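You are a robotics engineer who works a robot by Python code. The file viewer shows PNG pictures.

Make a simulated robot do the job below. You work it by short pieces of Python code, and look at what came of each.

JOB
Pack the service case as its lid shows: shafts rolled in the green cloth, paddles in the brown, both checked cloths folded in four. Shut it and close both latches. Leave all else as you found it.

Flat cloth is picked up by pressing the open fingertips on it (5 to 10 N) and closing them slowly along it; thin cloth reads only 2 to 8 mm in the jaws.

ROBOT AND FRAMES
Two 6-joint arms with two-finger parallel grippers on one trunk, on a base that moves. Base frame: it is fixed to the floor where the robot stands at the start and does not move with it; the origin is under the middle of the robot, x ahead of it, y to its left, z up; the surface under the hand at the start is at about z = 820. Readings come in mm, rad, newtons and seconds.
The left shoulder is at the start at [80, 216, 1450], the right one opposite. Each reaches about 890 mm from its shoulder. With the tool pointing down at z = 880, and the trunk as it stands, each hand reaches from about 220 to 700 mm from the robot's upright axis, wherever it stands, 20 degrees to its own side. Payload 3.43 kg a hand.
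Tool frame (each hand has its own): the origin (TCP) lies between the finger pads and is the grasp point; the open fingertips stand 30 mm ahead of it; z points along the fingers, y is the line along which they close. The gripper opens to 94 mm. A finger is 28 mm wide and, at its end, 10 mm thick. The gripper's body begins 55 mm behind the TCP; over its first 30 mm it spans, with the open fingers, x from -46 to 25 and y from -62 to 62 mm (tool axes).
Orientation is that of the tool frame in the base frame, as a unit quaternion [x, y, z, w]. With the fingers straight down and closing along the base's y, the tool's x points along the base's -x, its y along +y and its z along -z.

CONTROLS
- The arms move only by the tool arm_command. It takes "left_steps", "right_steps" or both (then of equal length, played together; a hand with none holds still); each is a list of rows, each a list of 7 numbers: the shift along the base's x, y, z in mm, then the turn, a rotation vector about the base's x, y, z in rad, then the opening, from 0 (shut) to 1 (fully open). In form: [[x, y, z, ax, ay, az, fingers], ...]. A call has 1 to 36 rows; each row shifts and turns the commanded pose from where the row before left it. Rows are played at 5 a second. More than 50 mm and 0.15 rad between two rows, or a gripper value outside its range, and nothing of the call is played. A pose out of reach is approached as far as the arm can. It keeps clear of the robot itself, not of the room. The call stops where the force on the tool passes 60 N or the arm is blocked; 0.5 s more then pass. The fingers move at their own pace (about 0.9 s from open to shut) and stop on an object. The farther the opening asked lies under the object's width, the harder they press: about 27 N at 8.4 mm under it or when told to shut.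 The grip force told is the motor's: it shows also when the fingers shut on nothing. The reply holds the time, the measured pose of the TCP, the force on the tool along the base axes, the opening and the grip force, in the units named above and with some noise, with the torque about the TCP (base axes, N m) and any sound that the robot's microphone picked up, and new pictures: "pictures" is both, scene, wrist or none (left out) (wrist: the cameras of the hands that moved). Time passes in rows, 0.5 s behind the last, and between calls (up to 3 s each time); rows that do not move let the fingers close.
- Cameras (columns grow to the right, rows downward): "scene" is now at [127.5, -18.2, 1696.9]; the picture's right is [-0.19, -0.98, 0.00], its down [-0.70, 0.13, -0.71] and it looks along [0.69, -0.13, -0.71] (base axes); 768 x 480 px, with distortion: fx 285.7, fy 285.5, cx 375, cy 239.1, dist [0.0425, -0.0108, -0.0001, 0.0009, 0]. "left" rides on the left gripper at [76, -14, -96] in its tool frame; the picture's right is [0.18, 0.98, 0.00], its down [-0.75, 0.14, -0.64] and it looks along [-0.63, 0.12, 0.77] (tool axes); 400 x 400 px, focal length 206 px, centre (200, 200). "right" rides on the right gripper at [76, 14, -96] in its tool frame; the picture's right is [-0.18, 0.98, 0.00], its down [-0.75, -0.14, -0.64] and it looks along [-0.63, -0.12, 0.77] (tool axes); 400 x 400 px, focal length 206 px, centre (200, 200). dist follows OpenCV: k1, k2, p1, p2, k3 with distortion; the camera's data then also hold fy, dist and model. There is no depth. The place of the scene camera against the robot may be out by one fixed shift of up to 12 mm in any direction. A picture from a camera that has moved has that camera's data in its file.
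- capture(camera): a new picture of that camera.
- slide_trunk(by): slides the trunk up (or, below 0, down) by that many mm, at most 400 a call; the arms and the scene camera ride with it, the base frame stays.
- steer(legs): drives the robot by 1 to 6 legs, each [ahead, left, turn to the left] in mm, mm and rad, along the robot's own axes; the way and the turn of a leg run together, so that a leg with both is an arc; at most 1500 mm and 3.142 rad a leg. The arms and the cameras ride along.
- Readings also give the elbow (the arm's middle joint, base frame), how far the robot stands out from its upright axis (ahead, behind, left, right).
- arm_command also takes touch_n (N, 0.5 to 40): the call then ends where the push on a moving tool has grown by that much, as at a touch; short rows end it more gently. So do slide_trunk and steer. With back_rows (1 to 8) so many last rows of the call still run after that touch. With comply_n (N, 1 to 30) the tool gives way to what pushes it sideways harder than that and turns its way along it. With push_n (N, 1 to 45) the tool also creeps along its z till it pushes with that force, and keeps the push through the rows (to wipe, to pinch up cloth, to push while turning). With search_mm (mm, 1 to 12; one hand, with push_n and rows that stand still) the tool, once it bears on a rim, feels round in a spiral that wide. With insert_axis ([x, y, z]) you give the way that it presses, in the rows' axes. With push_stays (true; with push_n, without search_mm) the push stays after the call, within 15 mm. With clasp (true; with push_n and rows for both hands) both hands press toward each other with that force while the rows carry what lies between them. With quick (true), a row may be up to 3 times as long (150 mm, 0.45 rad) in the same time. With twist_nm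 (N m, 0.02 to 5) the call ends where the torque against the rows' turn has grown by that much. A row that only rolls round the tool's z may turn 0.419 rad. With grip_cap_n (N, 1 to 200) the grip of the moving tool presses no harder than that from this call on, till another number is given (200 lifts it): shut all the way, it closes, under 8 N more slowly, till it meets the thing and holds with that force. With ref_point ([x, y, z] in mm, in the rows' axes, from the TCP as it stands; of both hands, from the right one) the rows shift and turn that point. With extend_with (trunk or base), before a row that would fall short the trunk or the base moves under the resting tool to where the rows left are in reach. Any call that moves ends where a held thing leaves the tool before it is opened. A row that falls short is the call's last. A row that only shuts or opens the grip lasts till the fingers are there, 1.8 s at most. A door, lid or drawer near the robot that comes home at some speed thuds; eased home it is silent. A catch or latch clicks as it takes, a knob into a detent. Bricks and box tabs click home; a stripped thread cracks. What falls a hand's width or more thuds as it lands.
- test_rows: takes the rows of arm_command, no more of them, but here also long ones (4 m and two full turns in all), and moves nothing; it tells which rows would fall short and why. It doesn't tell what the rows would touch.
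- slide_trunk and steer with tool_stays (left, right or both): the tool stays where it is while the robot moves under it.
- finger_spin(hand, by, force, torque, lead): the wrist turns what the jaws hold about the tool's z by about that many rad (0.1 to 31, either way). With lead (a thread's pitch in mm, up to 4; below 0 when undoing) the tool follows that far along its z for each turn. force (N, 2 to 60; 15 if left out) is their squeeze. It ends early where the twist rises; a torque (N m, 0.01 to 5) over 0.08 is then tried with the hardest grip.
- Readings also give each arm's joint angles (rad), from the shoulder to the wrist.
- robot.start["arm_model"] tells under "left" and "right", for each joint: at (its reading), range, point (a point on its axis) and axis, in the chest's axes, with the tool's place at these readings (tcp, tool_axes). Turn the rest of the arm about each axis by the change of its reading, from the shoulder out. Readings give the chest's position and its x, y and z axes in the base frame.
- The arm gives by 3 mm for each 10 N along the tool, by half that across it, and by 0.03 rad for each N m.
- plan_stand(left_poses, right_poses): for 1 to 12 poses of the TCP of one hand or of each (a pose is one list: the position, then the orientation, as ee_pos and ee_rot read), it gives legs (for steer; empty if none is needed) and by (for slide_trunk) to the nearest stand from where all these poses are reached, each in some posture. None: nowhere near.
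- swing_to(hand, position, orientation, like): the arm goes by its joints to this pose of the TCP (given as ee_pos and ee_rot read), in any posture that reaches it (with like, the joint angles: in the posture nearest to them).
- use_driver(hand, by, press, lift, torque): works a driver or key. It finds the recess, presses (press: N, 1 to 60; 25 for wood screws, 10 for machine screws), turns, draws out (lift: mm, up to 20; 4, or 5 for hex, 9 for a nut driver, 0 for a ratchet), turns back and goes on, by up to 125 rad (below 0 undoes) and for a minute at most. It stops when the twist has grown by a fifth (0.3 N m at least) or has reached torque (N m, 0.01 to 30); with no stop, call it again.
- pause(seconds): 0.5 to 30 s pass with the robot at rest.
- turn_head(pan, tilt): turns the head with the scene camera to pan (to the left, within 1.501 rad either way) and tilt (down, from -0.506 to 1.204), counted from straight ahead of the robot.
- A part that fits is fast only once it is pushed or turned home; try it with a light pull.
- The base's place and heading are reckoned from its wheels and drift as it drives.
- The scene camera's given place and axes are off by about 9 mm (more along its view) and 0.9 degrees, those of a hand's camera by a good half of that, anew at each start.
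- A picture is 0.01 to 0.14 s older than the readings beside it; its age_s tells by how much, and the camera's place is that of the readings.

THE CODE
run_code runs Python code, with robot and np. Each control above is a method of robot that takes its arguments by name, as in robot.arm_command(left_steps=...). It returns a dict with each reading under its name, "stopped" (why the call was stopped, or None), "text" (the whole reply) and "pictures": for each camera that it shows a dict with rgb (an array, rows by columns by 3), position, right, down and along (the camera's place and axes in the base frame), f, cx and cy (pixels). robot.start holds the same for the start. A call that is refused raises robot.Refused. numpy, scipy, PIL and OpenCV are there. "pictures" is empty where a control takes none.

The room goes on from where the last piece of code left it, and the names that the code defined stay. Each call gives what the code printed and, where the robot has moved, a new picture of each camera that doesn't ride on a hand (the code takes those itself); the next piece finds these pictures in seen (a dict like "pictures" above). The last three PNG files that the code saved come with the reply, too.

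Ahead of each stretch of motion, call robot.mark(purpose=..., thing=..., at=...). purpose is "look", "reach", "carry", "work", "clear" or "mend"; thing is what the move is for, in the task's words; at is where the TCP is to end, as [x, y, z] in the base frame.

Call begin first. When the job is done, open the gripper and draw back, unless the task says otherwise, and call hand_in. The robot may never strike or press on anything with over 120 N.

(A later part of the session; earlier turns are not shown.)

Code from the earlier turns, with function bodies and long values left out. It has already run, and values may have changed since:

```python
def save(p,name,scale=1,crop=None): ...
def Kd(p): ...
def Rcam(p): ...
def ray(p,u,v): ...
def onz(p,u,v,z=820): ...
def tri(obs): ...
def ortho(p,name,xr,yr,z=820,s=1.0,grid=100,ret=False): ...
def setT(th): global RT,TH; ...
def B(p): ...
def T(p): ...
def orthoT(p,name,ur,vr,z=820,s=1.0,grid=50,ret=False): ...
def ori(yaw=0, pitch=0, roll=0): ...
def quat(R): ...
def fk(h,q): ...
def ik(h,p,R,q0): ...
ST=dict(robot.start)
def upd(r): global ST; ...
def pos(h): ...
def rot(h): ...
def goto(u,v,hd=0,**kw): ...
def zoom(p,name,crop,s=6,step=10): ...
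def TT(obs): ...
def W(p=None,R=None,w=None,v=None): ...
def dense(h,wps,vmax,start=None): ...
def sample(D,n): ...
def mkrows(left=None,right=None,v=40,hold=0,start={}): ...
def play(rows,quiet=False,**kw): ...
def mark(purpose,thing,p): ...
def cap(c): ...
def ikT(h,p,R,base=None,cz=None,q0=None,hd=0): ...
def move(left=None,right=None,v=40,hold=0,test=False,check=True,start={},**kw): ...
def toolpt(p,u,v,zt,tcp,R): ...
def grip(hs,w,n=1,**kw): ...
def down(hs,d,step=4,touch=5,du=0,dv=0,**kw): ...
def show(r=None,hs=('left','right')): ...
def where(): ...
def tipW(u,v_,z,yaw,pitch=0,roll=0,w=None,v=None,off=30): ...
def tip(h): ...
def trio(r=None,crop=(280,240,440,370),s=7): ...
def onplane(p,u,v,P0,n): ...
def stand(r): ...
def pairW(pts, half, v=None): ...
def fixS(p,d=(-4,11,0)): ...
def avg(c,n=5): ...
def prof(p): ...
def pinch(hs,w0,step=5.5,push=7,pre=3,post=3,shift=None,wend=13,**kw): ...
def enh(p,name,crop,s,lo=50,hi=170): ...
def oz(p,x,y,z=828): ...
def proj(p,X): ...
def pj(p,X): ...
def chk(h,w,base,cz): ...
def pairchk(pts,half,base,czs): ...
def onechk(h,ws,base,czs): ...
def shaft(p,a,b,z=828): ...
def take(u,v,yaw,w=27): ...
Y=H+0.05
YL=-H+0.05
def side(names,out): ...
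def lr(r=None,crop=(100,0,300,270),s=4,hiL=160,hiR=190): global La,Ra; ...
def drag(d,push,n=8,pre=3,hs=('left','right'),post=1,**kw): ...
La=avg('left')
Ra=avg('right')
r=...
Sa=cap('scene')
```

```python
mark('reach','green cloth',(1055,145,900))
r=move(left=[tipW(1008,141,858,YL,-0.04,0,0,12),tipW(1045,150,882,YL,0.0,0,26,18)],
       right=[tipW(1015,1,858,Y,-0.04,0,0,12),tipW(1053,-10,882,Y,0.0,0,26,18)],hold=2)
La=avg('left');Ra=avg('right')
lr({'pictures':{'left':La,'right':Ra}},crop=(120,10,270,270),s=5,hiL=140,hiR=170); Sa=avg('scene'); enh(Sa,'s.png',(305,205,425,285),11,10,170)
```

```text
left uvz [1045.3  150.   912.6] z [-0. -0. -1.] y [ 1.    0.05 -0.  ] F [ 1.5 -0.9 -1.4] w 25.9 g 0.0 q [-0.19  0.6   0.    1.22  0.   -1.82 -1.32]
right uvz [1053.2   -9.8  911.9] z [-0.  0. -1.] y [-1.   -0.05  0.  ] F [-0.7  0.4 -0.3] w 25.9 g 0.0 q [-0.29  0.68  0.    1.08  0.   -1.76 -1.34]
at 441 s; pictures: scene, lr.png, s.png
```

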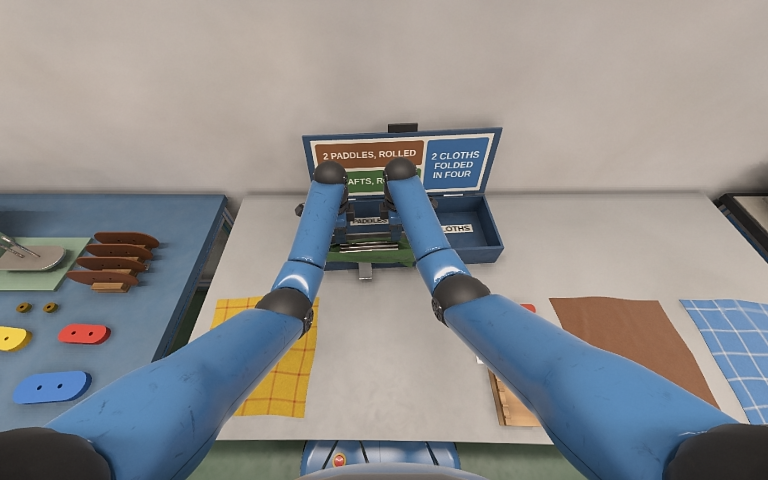

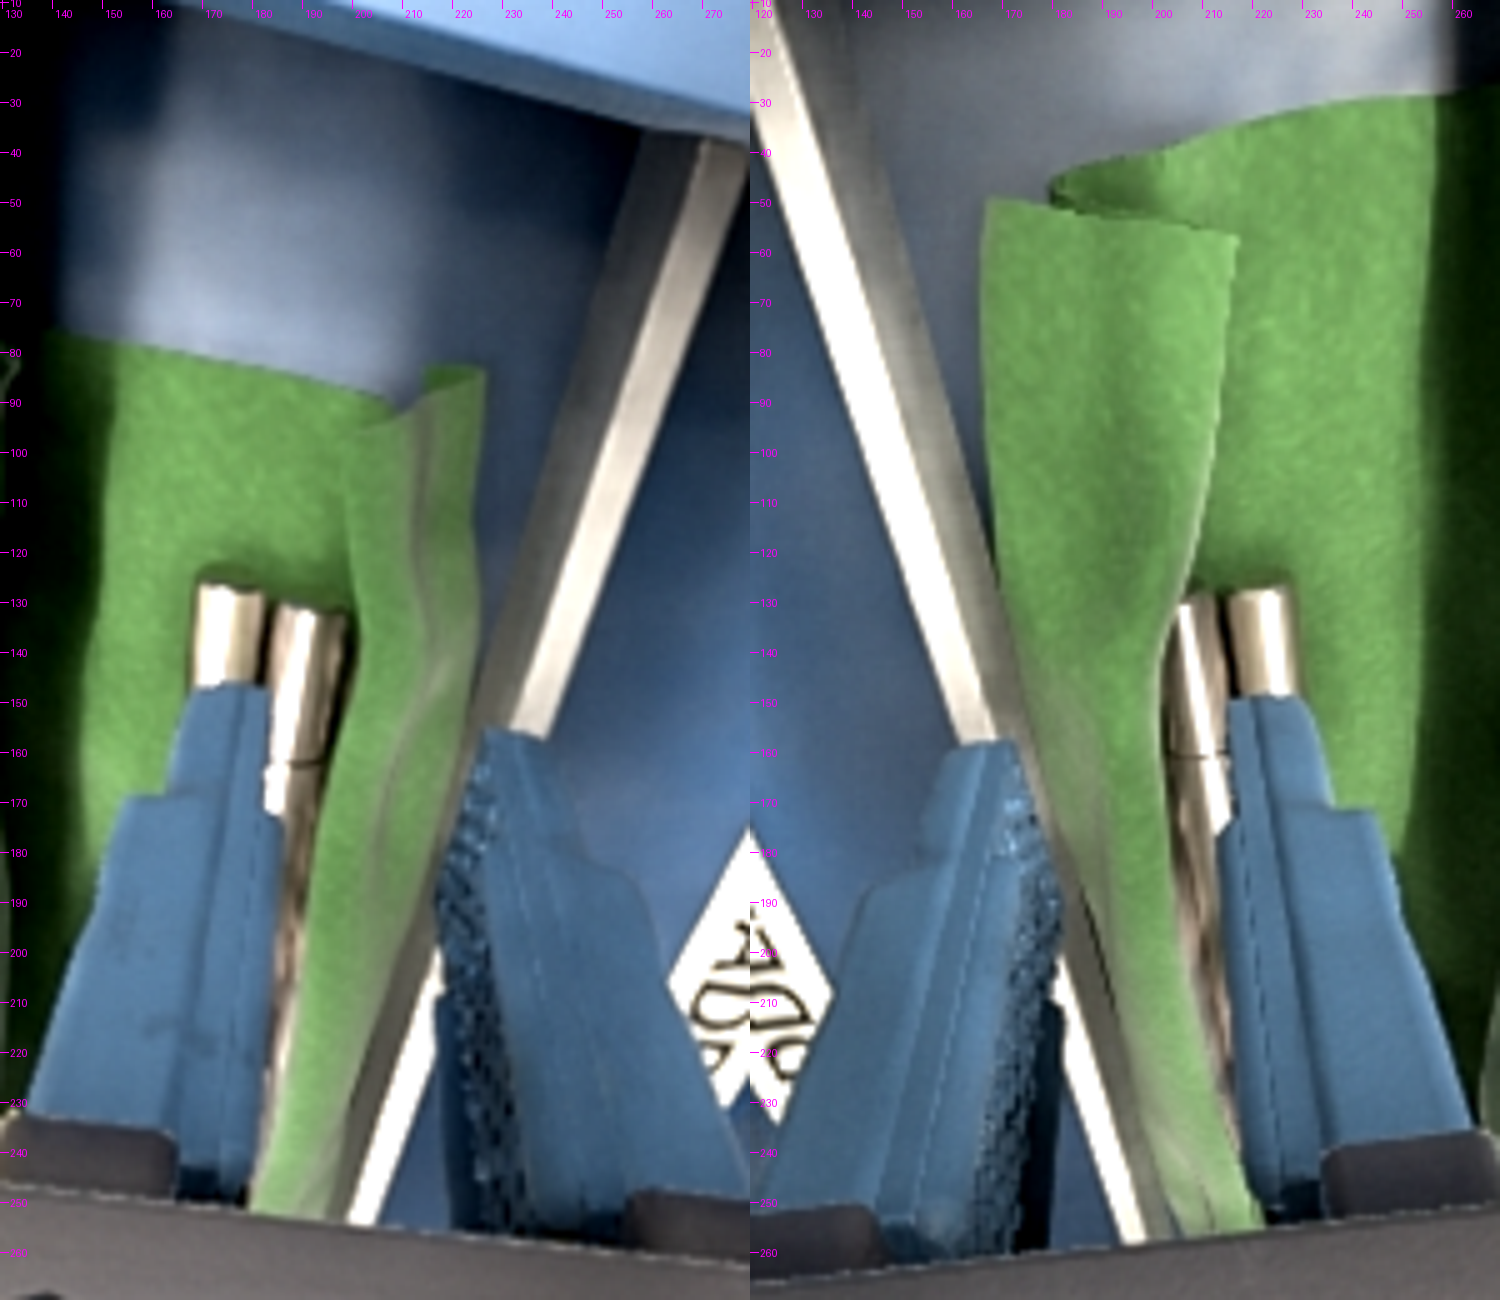

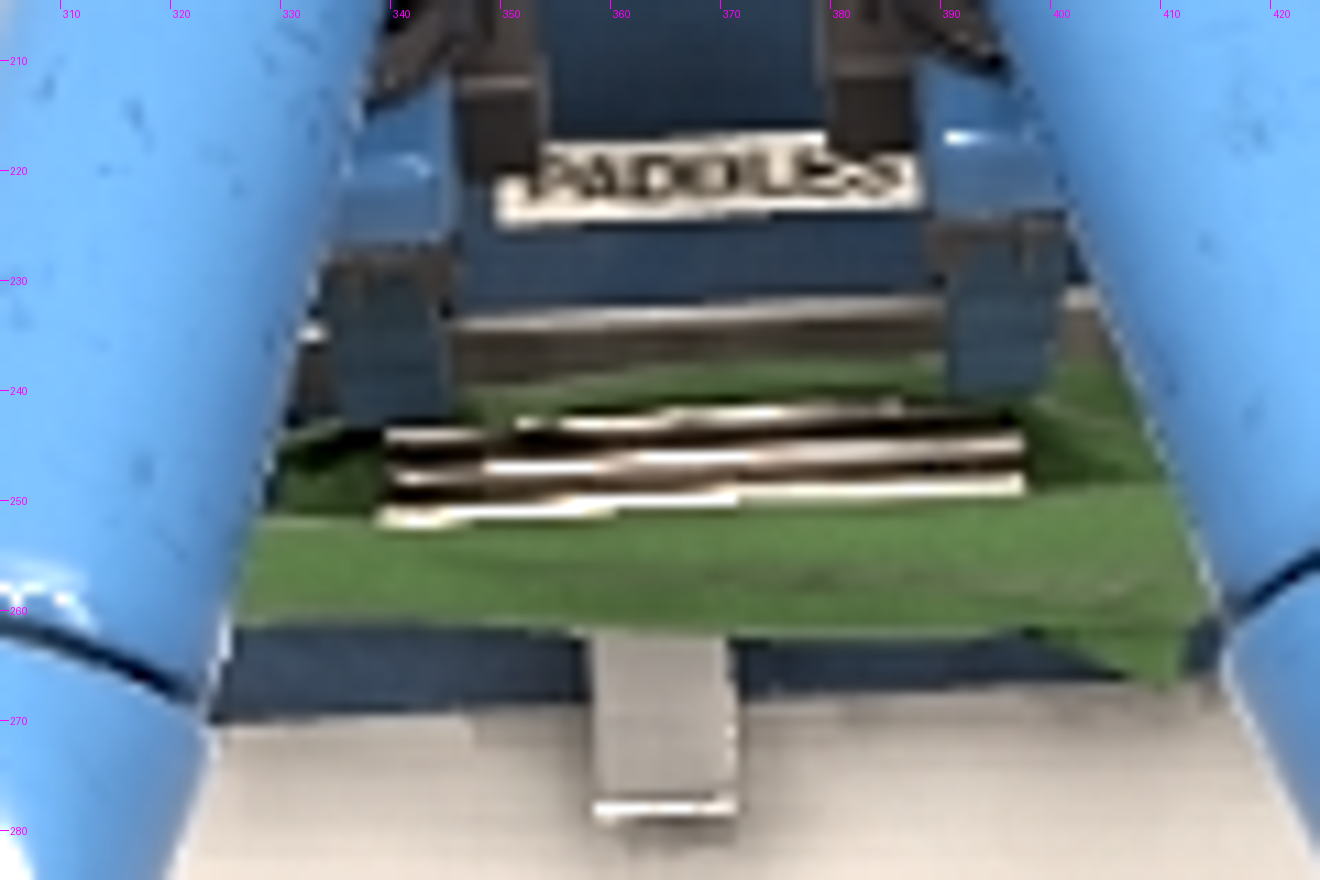

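```python
mark('work','shaft roll',(997,141,873))
r=move(left=[tipW(1050,144,868,YL,0.02,0,0,8),tipW(1052,143,849,YL,0.02,0,0,7)],
       right=[tipW(1058,-3,868,Y,0.02,0,0,8),tipW(1060,-2,849,Y,0.02,0,0,7)],hold=1)
r=drag(-55,4,n=9,pre=4,post=1,pictures='wrist')
lr(r)
```

```text
left uvz [1051.6  143.2  878.7] z [ 0.02  0.   -1.  ] y [1.   0.05 0.02] F [ 0.3 -0.8  0.8] w 0.0 g 20.9 q [-0.21  0.6   0.    1.11 -0.   -1.69 -1.31]
right uvz [1059.4   -2.2  878.3] z [ 0.02  0.   -1.  ] y [-1.   -0.05 -0.02] F [-0.9 -0.1  0.2] w 0.0 g 20.6 q [-0.3   0.69  0.    0.95 -0.   -1.62 -1.32]
left uvz [996.2 140.5 873.4] z [ 0.03 -0.   -1.  ] y [1.   0.05 0.03] F [1.5 0.2 3.3] w 0.0 g 21.0 q [-0.23  0.43  0.    1.38 -0.   -1.78 -1.28]
right uvz [1004.5   -4.5  873.7] z [ 0.03 -0.   -1.  ] y [-1.   -0.05 -0.03] F [0.2 0.8 3.2] w 0.0 g 21.2 q [-0.33  0.5   0.    1.26 -0.01 -1.74 -1.3 ]
at 446 s; pictures: scene, lr.png
```

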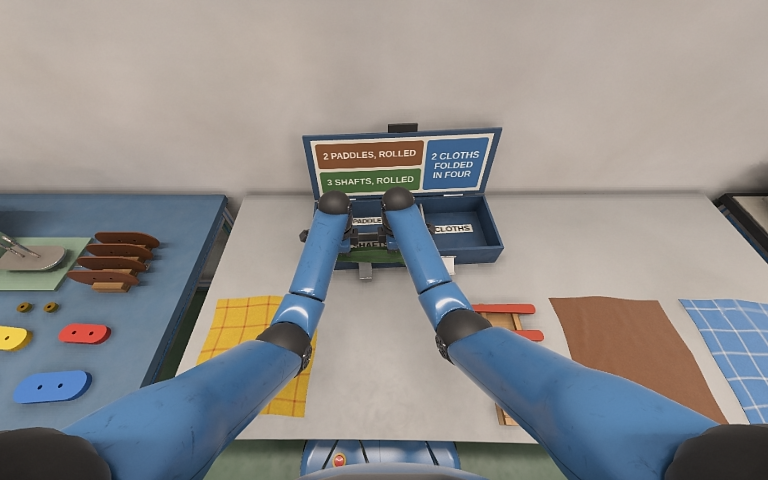

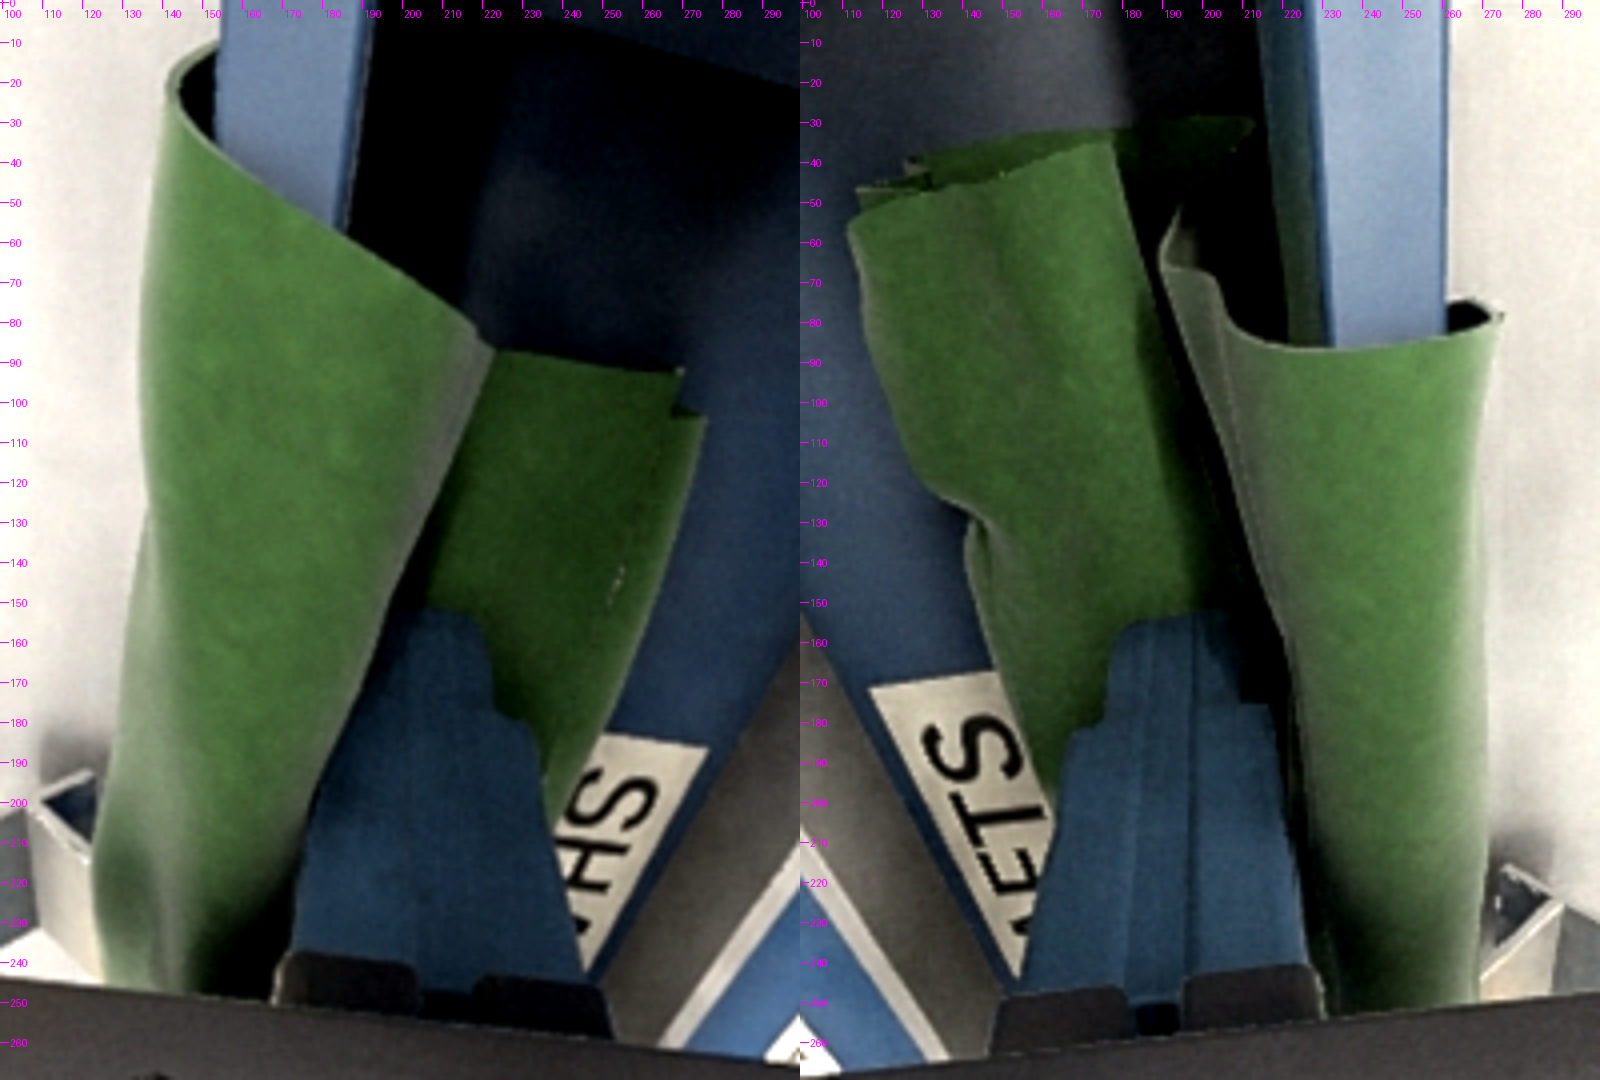

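```python
Ra=avg('right',8); La=avg('left',8)
def gam(p,name,crop,s,g=0.45,hi=120):
    q={'rgb':255*np.clip(np.asarray(p['rgb'],float)/hi,0,1)**g}; enh(q,name,crop,s,40,255)
gam(Ra,'/tmp/a.png',(130,20,240,200),6,0.8,70); gam(La,'/tmp/b.png',(170,60,280,240),6,0.8,55); side(['/tmp/b.png','/tmp/a.png'],'lr.png')
```

```text
at 446 s; pictures: lr.png
```

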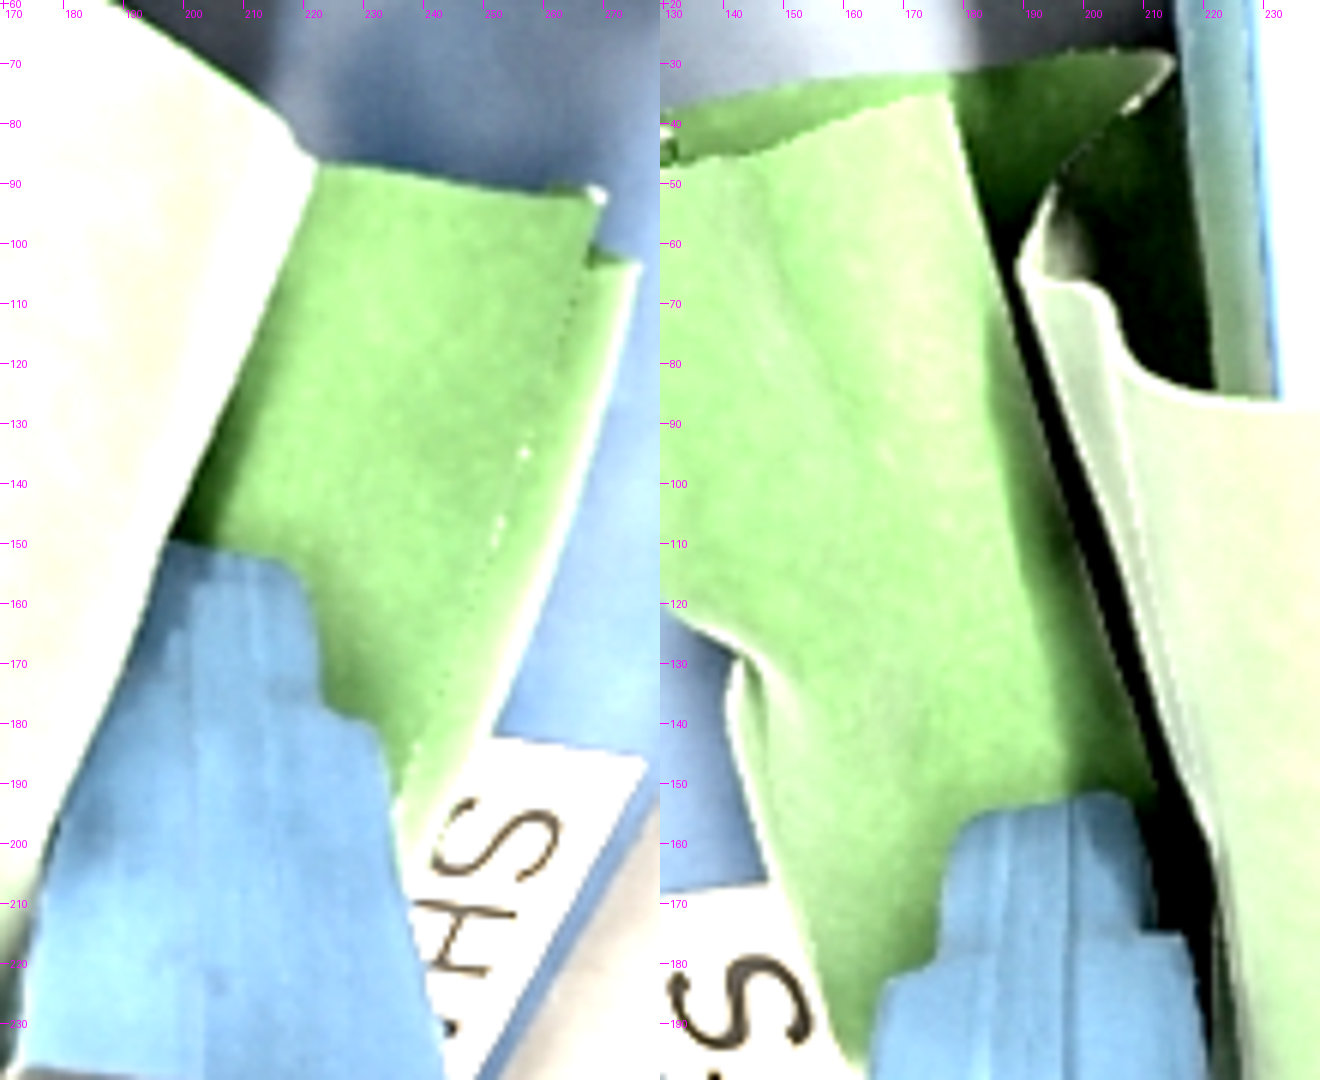

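```python
mark('reach','green cloth',(1014,141,873))
r=move(left=[tipW(997.5,140.5,849,YL,0.02,0,0,4),tipW(1005,141,850,YL,0.01,0,16,5),tipW(1014,141,850,YL,0,0,32,5)],
       right=[tipW(1005.5,-4,849,Y,0.02,0,0,4),tipW(1013,-4,850,Y,0.01,0,16,5),tipW(1022.5,-3,850,Y,0,0,32,5)],hold=1,quiet=True)
r=pinch(['left','right'],32,push=6,step=4.5,wend=14,post=0,pictures='wrist')
lr(r)
```

```text
left uvz [1014.7  141.5  872.2] z [-0. -0. -1.] y [ 1.    0.05 -0.  ] F [2.2 0.7 5.4] w 13.6 g 0.1 q [-0.22  0.5   0.    1.26  0.   -1.76 -1.3 ]
right uvz [1023.2   -3.2  872.2] z [-0.    0.01 -1.  ] y [-1.   -0.04  0.  ] F [-1.2 -0.4  5.6] w 14.0 g 0.1 q [-0.32  0.58  0.    1.13  0.01 -1.7  -1.3 ]
at 450 s; pictures: scene, lr.png
```

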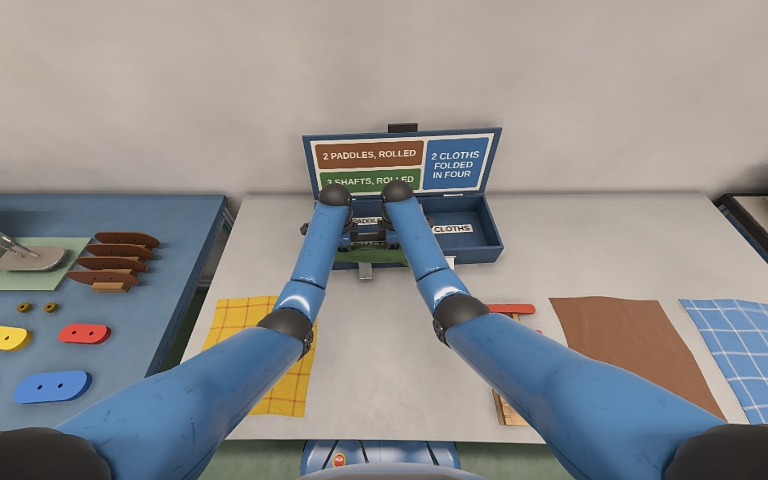

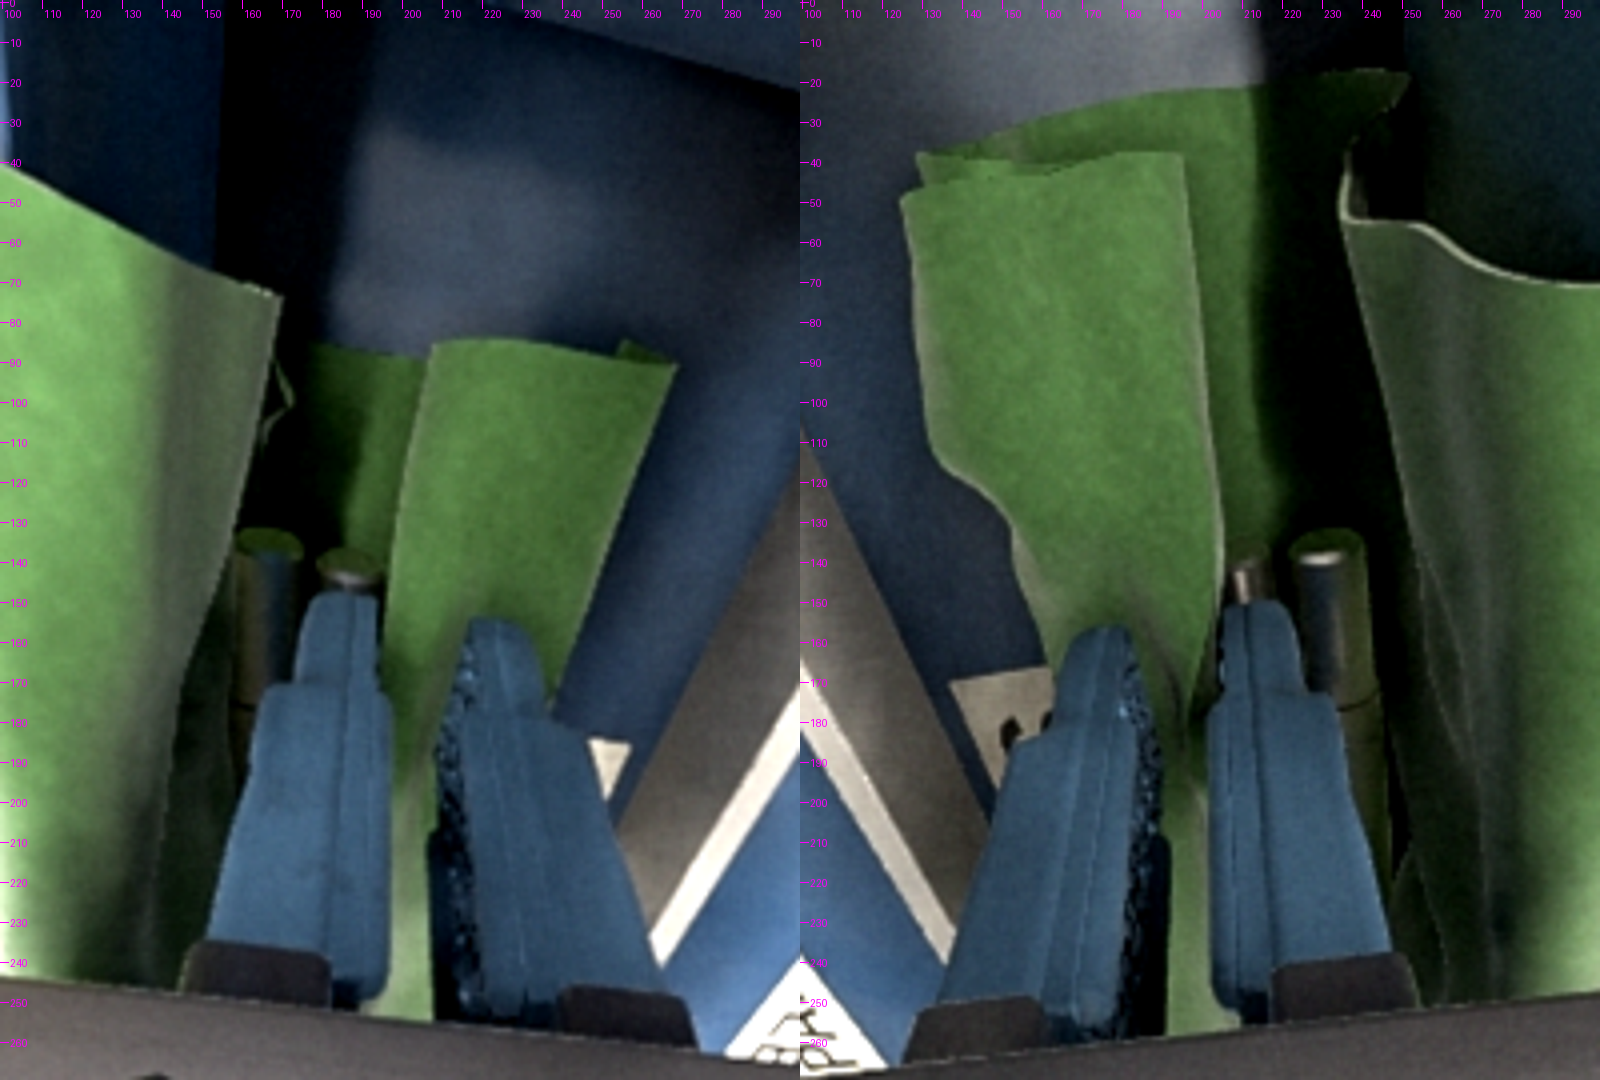

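```python
r=grip(['left','right'],0,1)
Sa=cap('scene'); Sf=fixS(Sa,(-8,11,0)); enh(Sa,'s0.png',(305,225,425,285),11,10,170)
if min(ST['left_width'],ST['right_width'])>1:
    mark('work','green cloth',(1120,147,925))
    half=72.5
    r=move(**pairW([(1026,69,858,0.055,0.0,0,7),(1055,70,872,0.055,0.1,0,9),(1090,72,882,0.055,0.22,0,9)],half),hold=1,pictures='both')
    lr(r,crop=(120,0,400,270),s=3); Sa=r['pictures']['scene']; enh(Sa,'s.png',(305,205,425,285),11,10,170)
```

```text
left uvz [1015.5  141.   872.2] z [-0.  0. -1.] y [ 1.    0.05 -0.  ] F [2.5 0.5 7.6] w 4.5 g 3.4 q [-0.22  0.5   0.    1.25  0.   -1.76 -1.29]
right uvz [1023.7   -2.6  872.3] z [ 0.  0. -1.] y [-1.   -0.04 -0.  ] F [-0.2 -0.9  4.8] w 2.4 g 26.7 q [-0.32  0.58  0.    1.13  0.   -1.7  -1.3 ]
left uvz [1077.9  143.6  907.4] z [ 0.22  0.02 -0.98] y [0.97 0.05 0.22] F [-1.3 -2.3 -1.1] w 1.8 g 27.3 q [-0.22  0.56  0.    1.25 -0.06 -1.6  -1.31]
right uvz [1085.8   -1.1  907.6] z [ 0.21  0.01 -0.98] y [-0.98 -0.06 -0.21] F [-2.8  1.1 -2.3] w 2.4 g 26.6 q [-0.31  0.64  0.    1.11 -0.05 -1.55 -1.33]
at 458 s; pictures: scene, s0.png, lr.png, s.png
```

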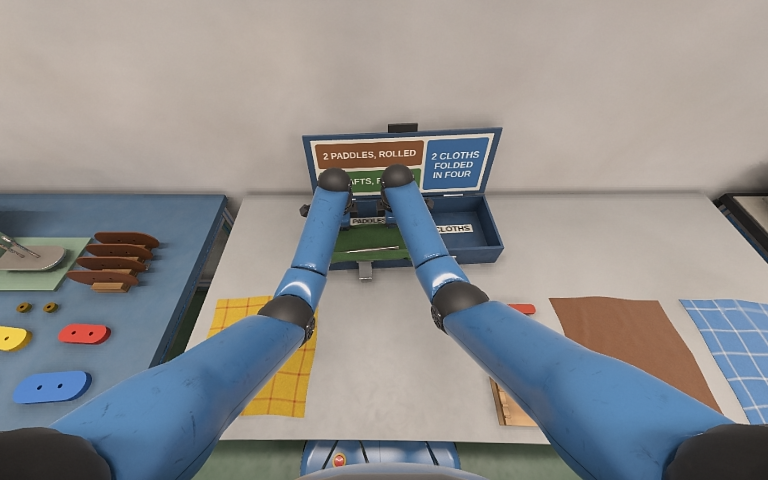

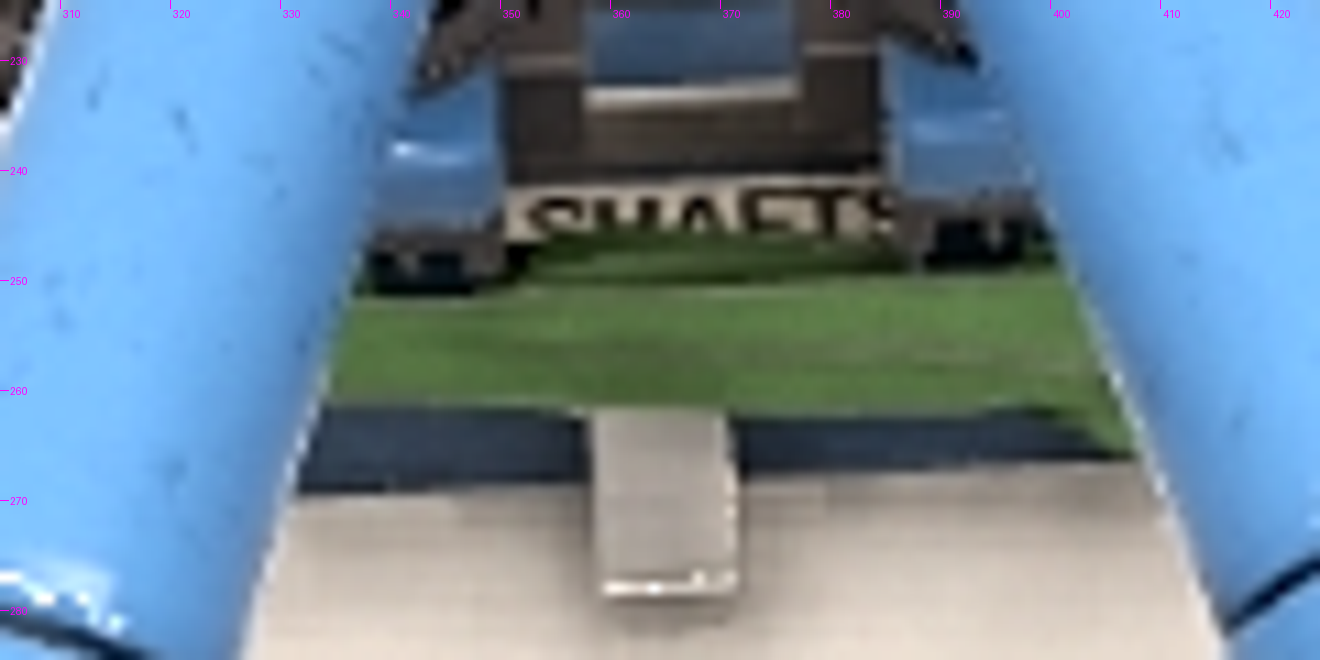

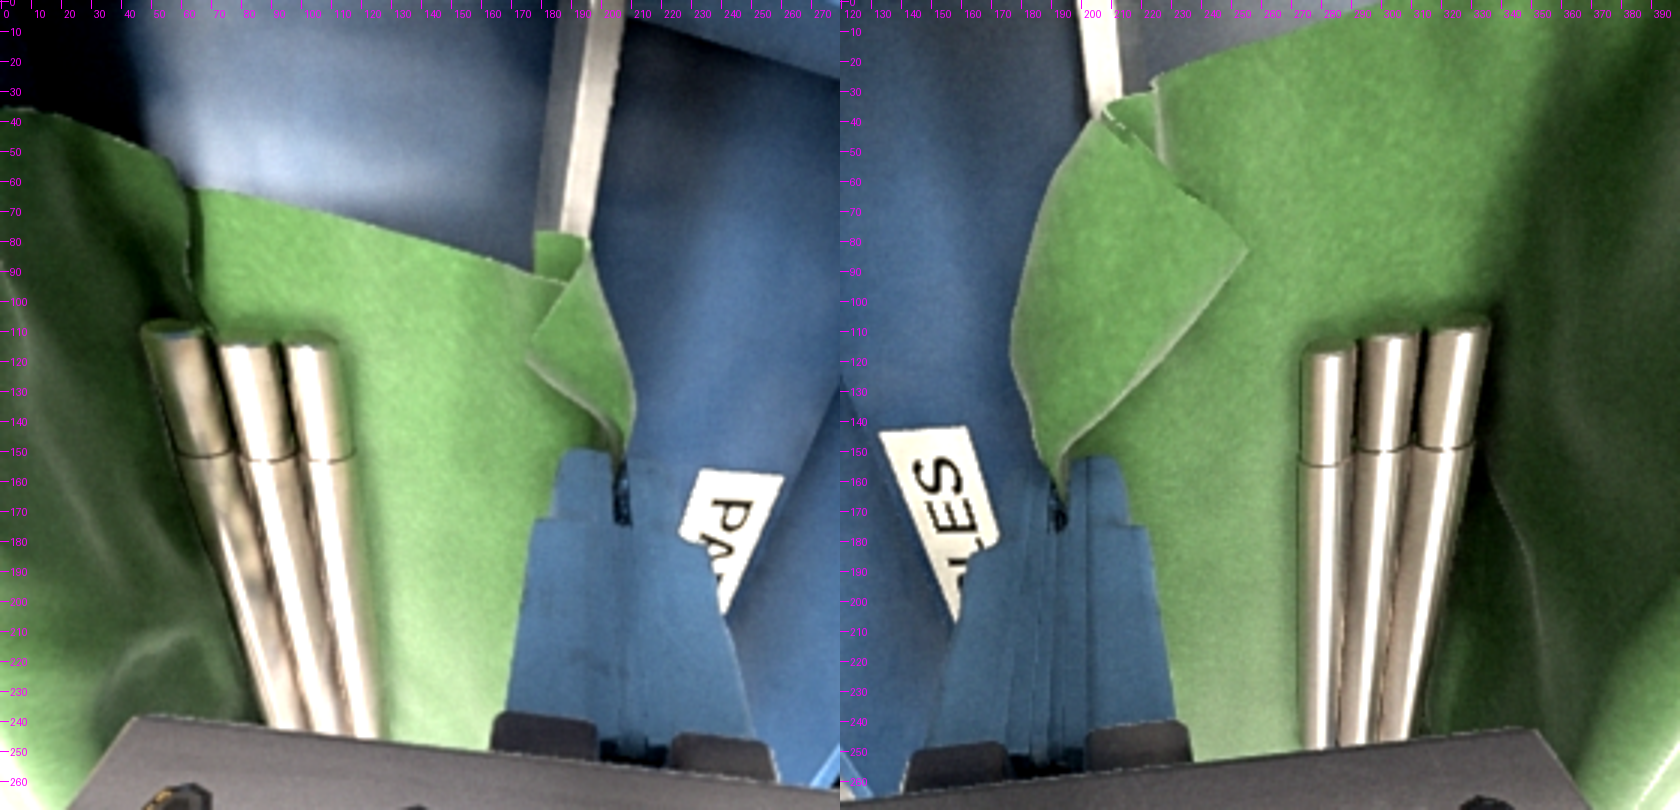

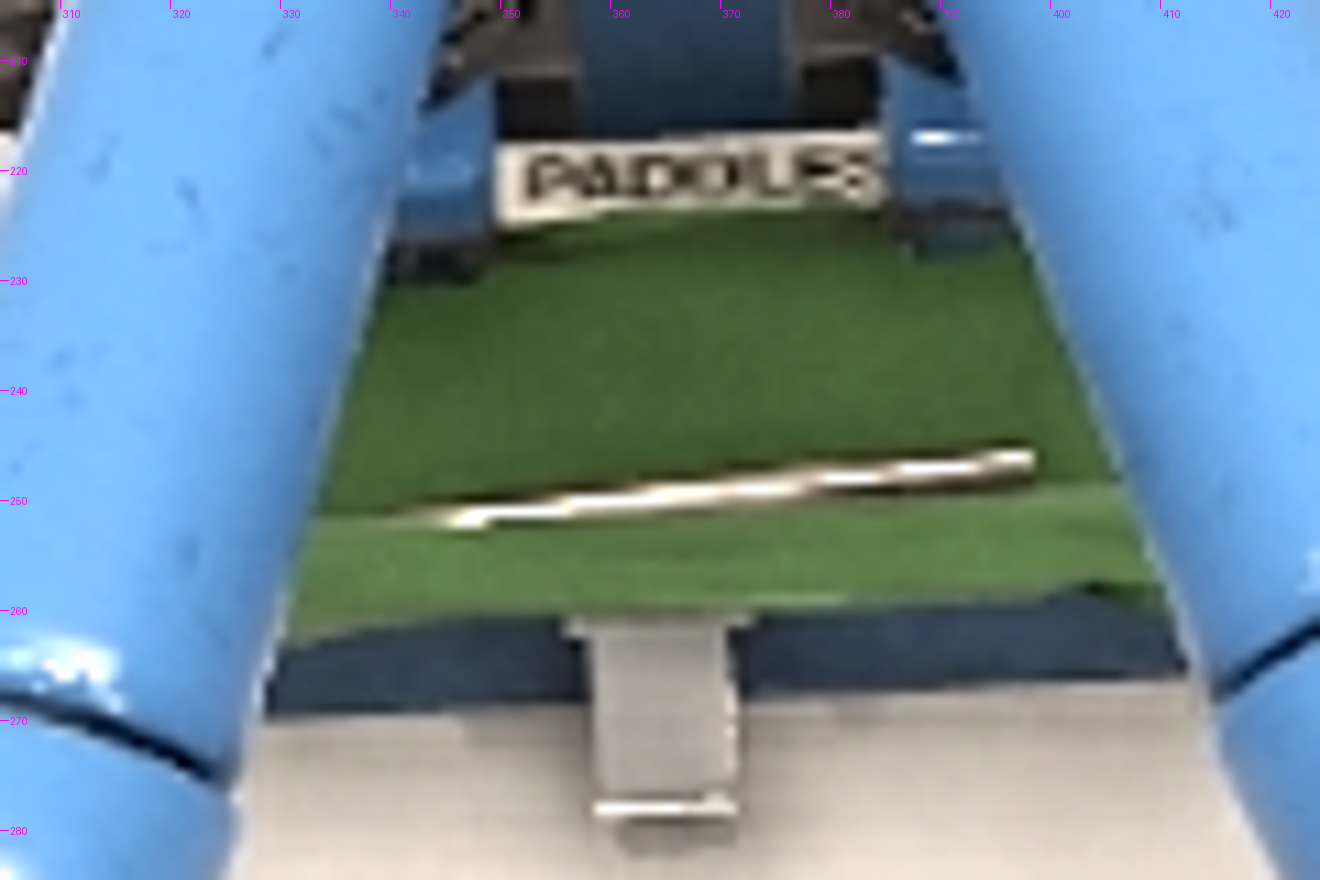

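```python
print('L',[oz(La,*q,835) for q in [(57,110),(81,114),(103,113)]])
print('R',[oz(Ra,*q,835) for q in [(283,116),(304,111),(326,108)]])
print(tip('left'),tip('right'))
Sa=avg('scene'); Sf=fixS(Sa,(-8,11,0))
for q in [(332,262.5),(345,260.5),(365,260),(385,259),(403,257.5)]:
    print(q,[np.round(onplane(Sf,*q,np.array([u,67,0.]),np.array([1,0.05,0])),1) for u in (960,968)])
print('rim at right of cloth',oz(Sf,425,249.5,904),'latch hinge',np.round(onplane(Sf,365,261,np.array([966,67,0.]),np.array([1,0.05,0])),1),'case foot',oz(Sf,380,268,821))
```

```text
L [array([988.2, 155.1, 835. ]), array([1002.7,  154.8,  835. ]), array([1017.1,  158. ,  835. ])]
R [array([1036.4,  -19.7,  835. ]), array([1022.6,  -22.5,  835. ]), array([1008.8,  -23.7,  835. ])]
[1084.41897368  144.14251606  878.12344645] [ 1.09218918e+03 -7.31697076e-01  8.78288028e+02]
(332, 262.5) [array([954.6, 174.2, 885.6]), array([962.5, 176.4, 872.5])]
(345, 260.5) [array([956.5, 136.6, 893.2]), array([964.4, 138.2, 880.2])]
(365, 260) [array([959.4,  80. , 890.9]), array([967.3,  80.5, 877.9])]
(385, 259) [array([962.2,  23. , 891.3]), array([970.2,  22.4, 878.3])]
(403, 257.5) [array([964.8, -28.2, 895. ]), array([972.8, -29.8, 882.1])]
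rim at right of cloth [985.9 -91.7 904. ] latch hinge [965.3  80.5 875.6] case foot [973.2  36.1 821. ]
at 459 s; pictures: none, as the robot has not moved
```

```python
r=move(**pairW([(1099,72,886,0.055,0.22,0,6)],half),hold=1,quiet=True)
mark('work','green cloth',(995,141,873))
r=move(left=[tipW(1060,144,895,YL,0.1,0,0,14),tipW(1020,142,878,YL,0.0,0,0,14),tipW(996,141,856,YL,-0.06,0,0,10),tipW(994,141,847,YL,-0.06,0,0,5)],
       right=[tipW(1068,-1,895,Y,0.1,0,0,14),tipW(1029,-3,878,Y,0.0,0,0,14),tipW(1006,-4,856,Y,-0.06,0,0,10),tipW(1004,-4,847,Y,-0.06,0,0,5)],hold=1,pictures='both')
lr(r); Sa=r['pictures']['scene']; enh(Sa,'s.png',(305,205,425,285),11,10,170)
```

```text
left uvz [995.6 140.4 877.6] z [-0.06  0.   -1.  ] y [ 1.    0.05 -0.06] F [1.7 2.  3.2] w 1.8 g 26.9 q [-0.23  0.48  0.    1.31  0.01 -1.85 -1.28]
right uvz [1005.6   -3.7  877.4] z [-0.06  0.   -1.  ] y [-1.   -0.06  0.06] F [-0.1 -0.4 -0.1] w 2.4 g 26.7 q [-0.32  0.56  0.    1.18  0.02 -1.79 -1.31]
at 463 s; pictures: scene, lr.png, s.png
```

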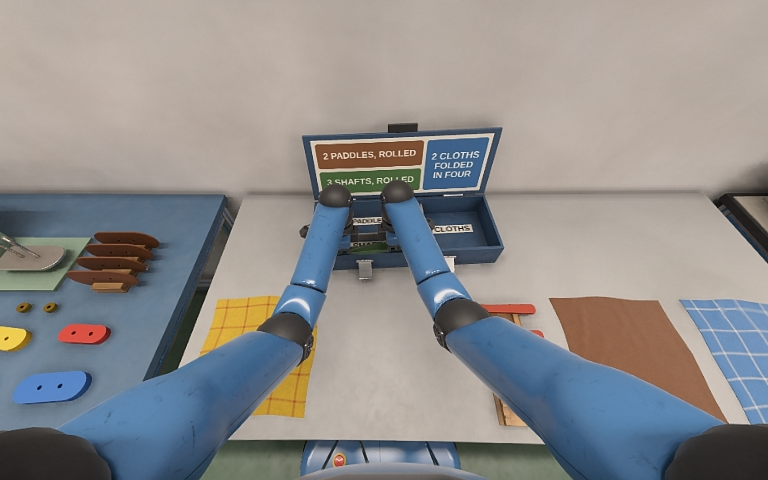

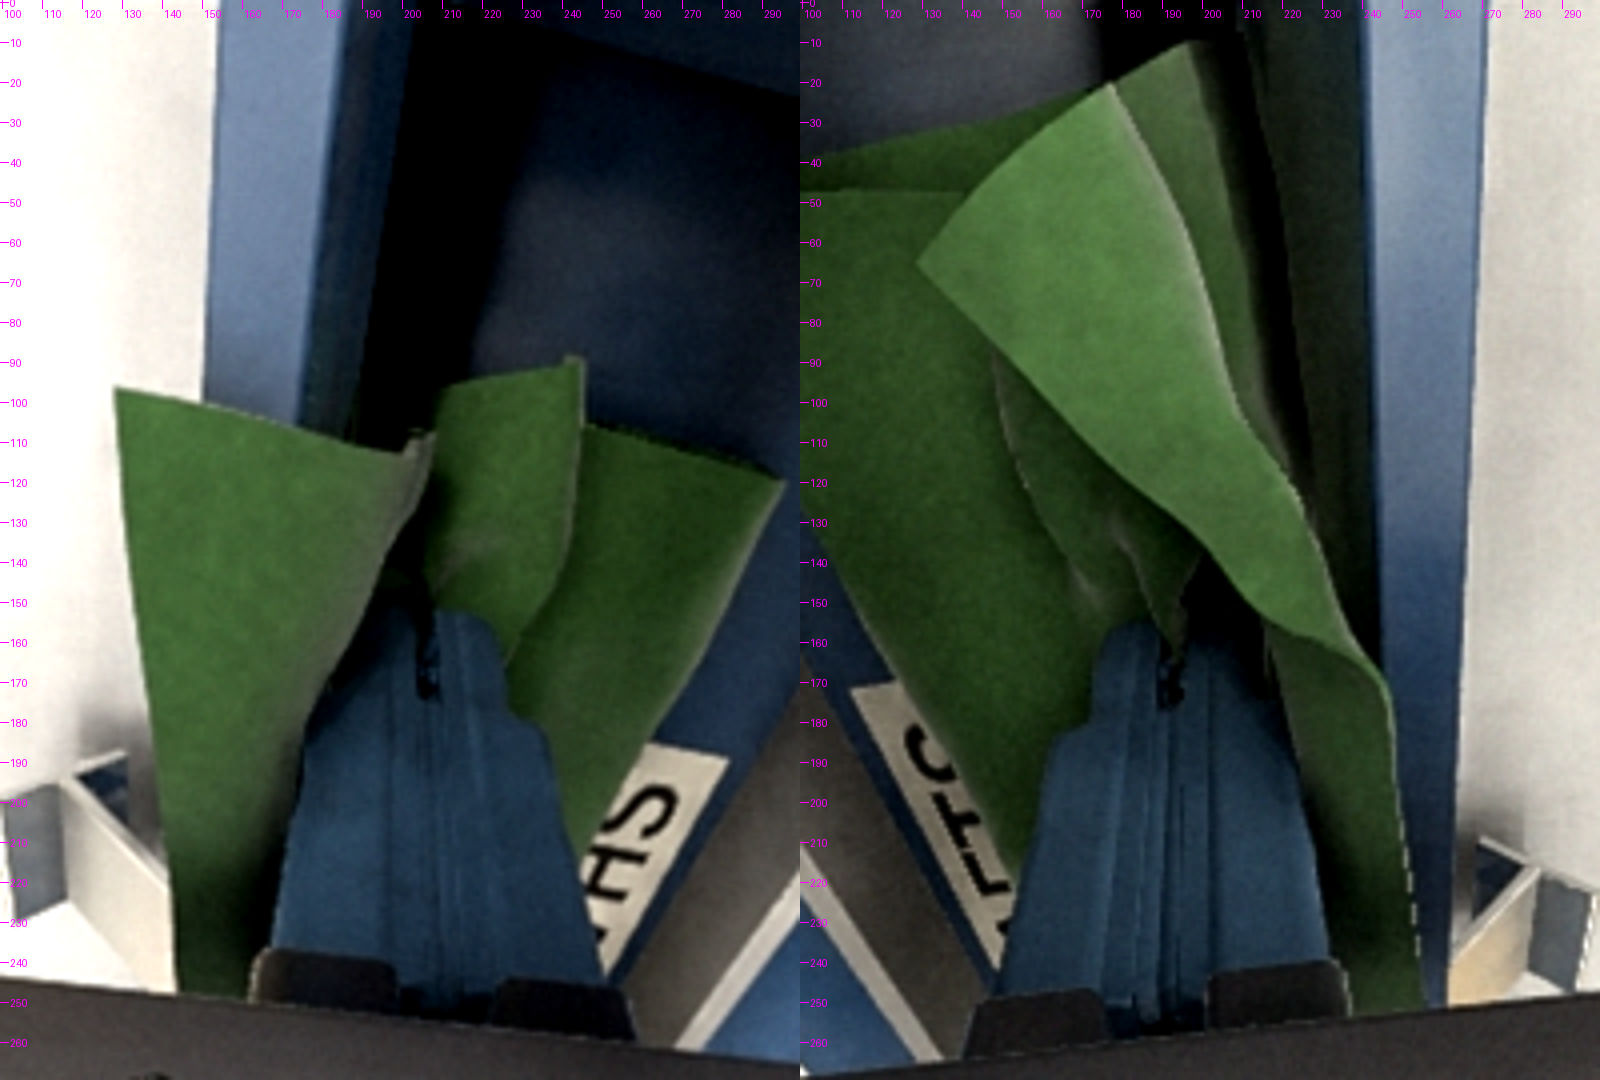

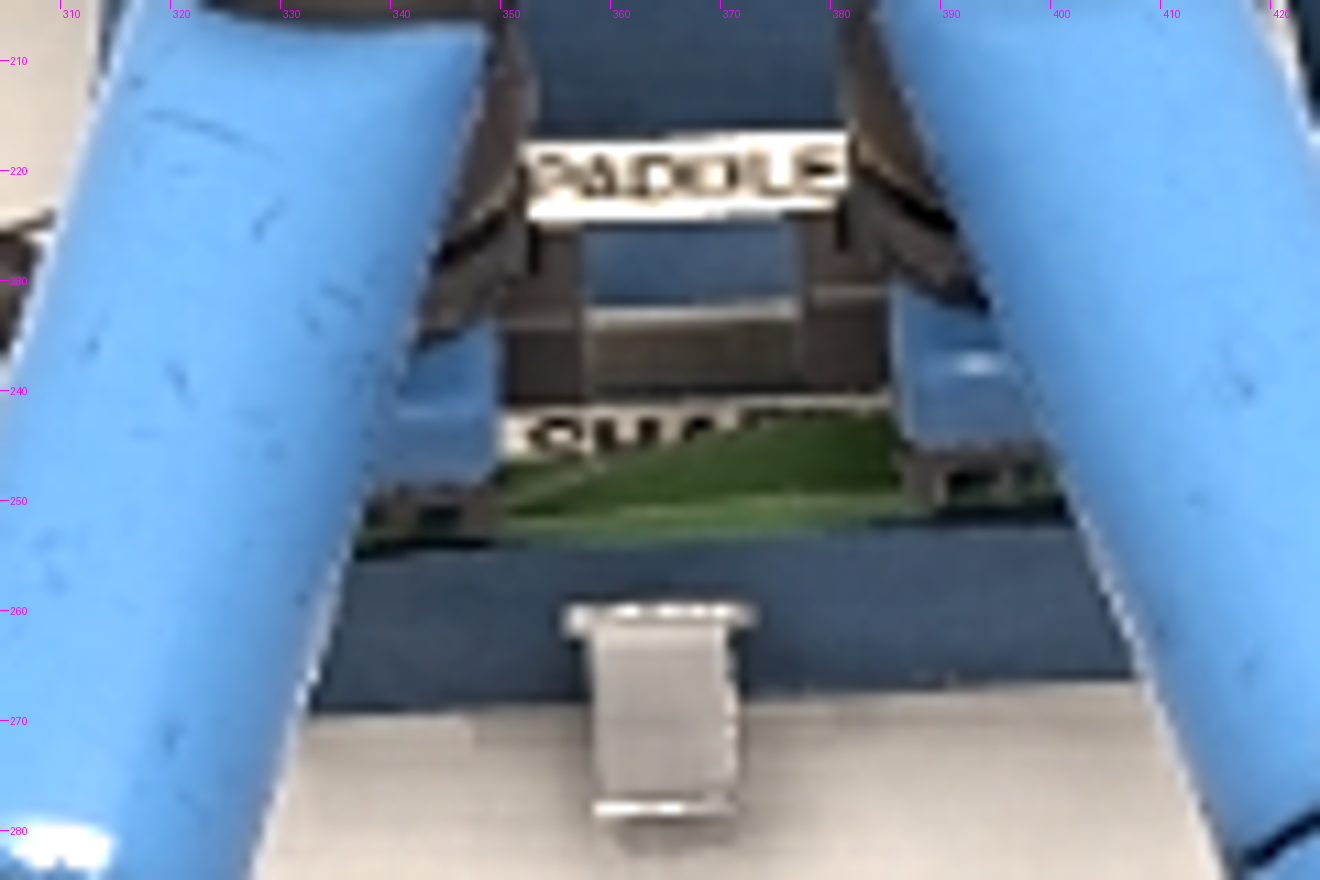

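```python
mark('work','shaft roll',(1020,142,873))
r=drag({'left':27,'right':25},4,n=4,pre=3,post=0,pictures='wrist')
lr(r,crop=(100,0,330,270),s=3)
```

```text
left uvz [1022.2  142.4  874.8] z [-0.06  0.   -1.  ] y [ 1.    0.05 -0.06] F [ 1.9 -1.9  1.8] w 1.8 g 26.4 q [-0.21  0.56  0.    1.17  0.01 -1.78 -1.3 ]
right uvz [1031.6   -1.9  874.5] z [-0.06  0.   -1.  ] y [-1.   -0.06  0.06] F [-0.7  1.1  3.5] w 2.4 g 26.8 q [-0.31  0.65  0.    1.01  0.02 -1.72 -1.32]
at 465 s; pictures: scene, lr.png
```

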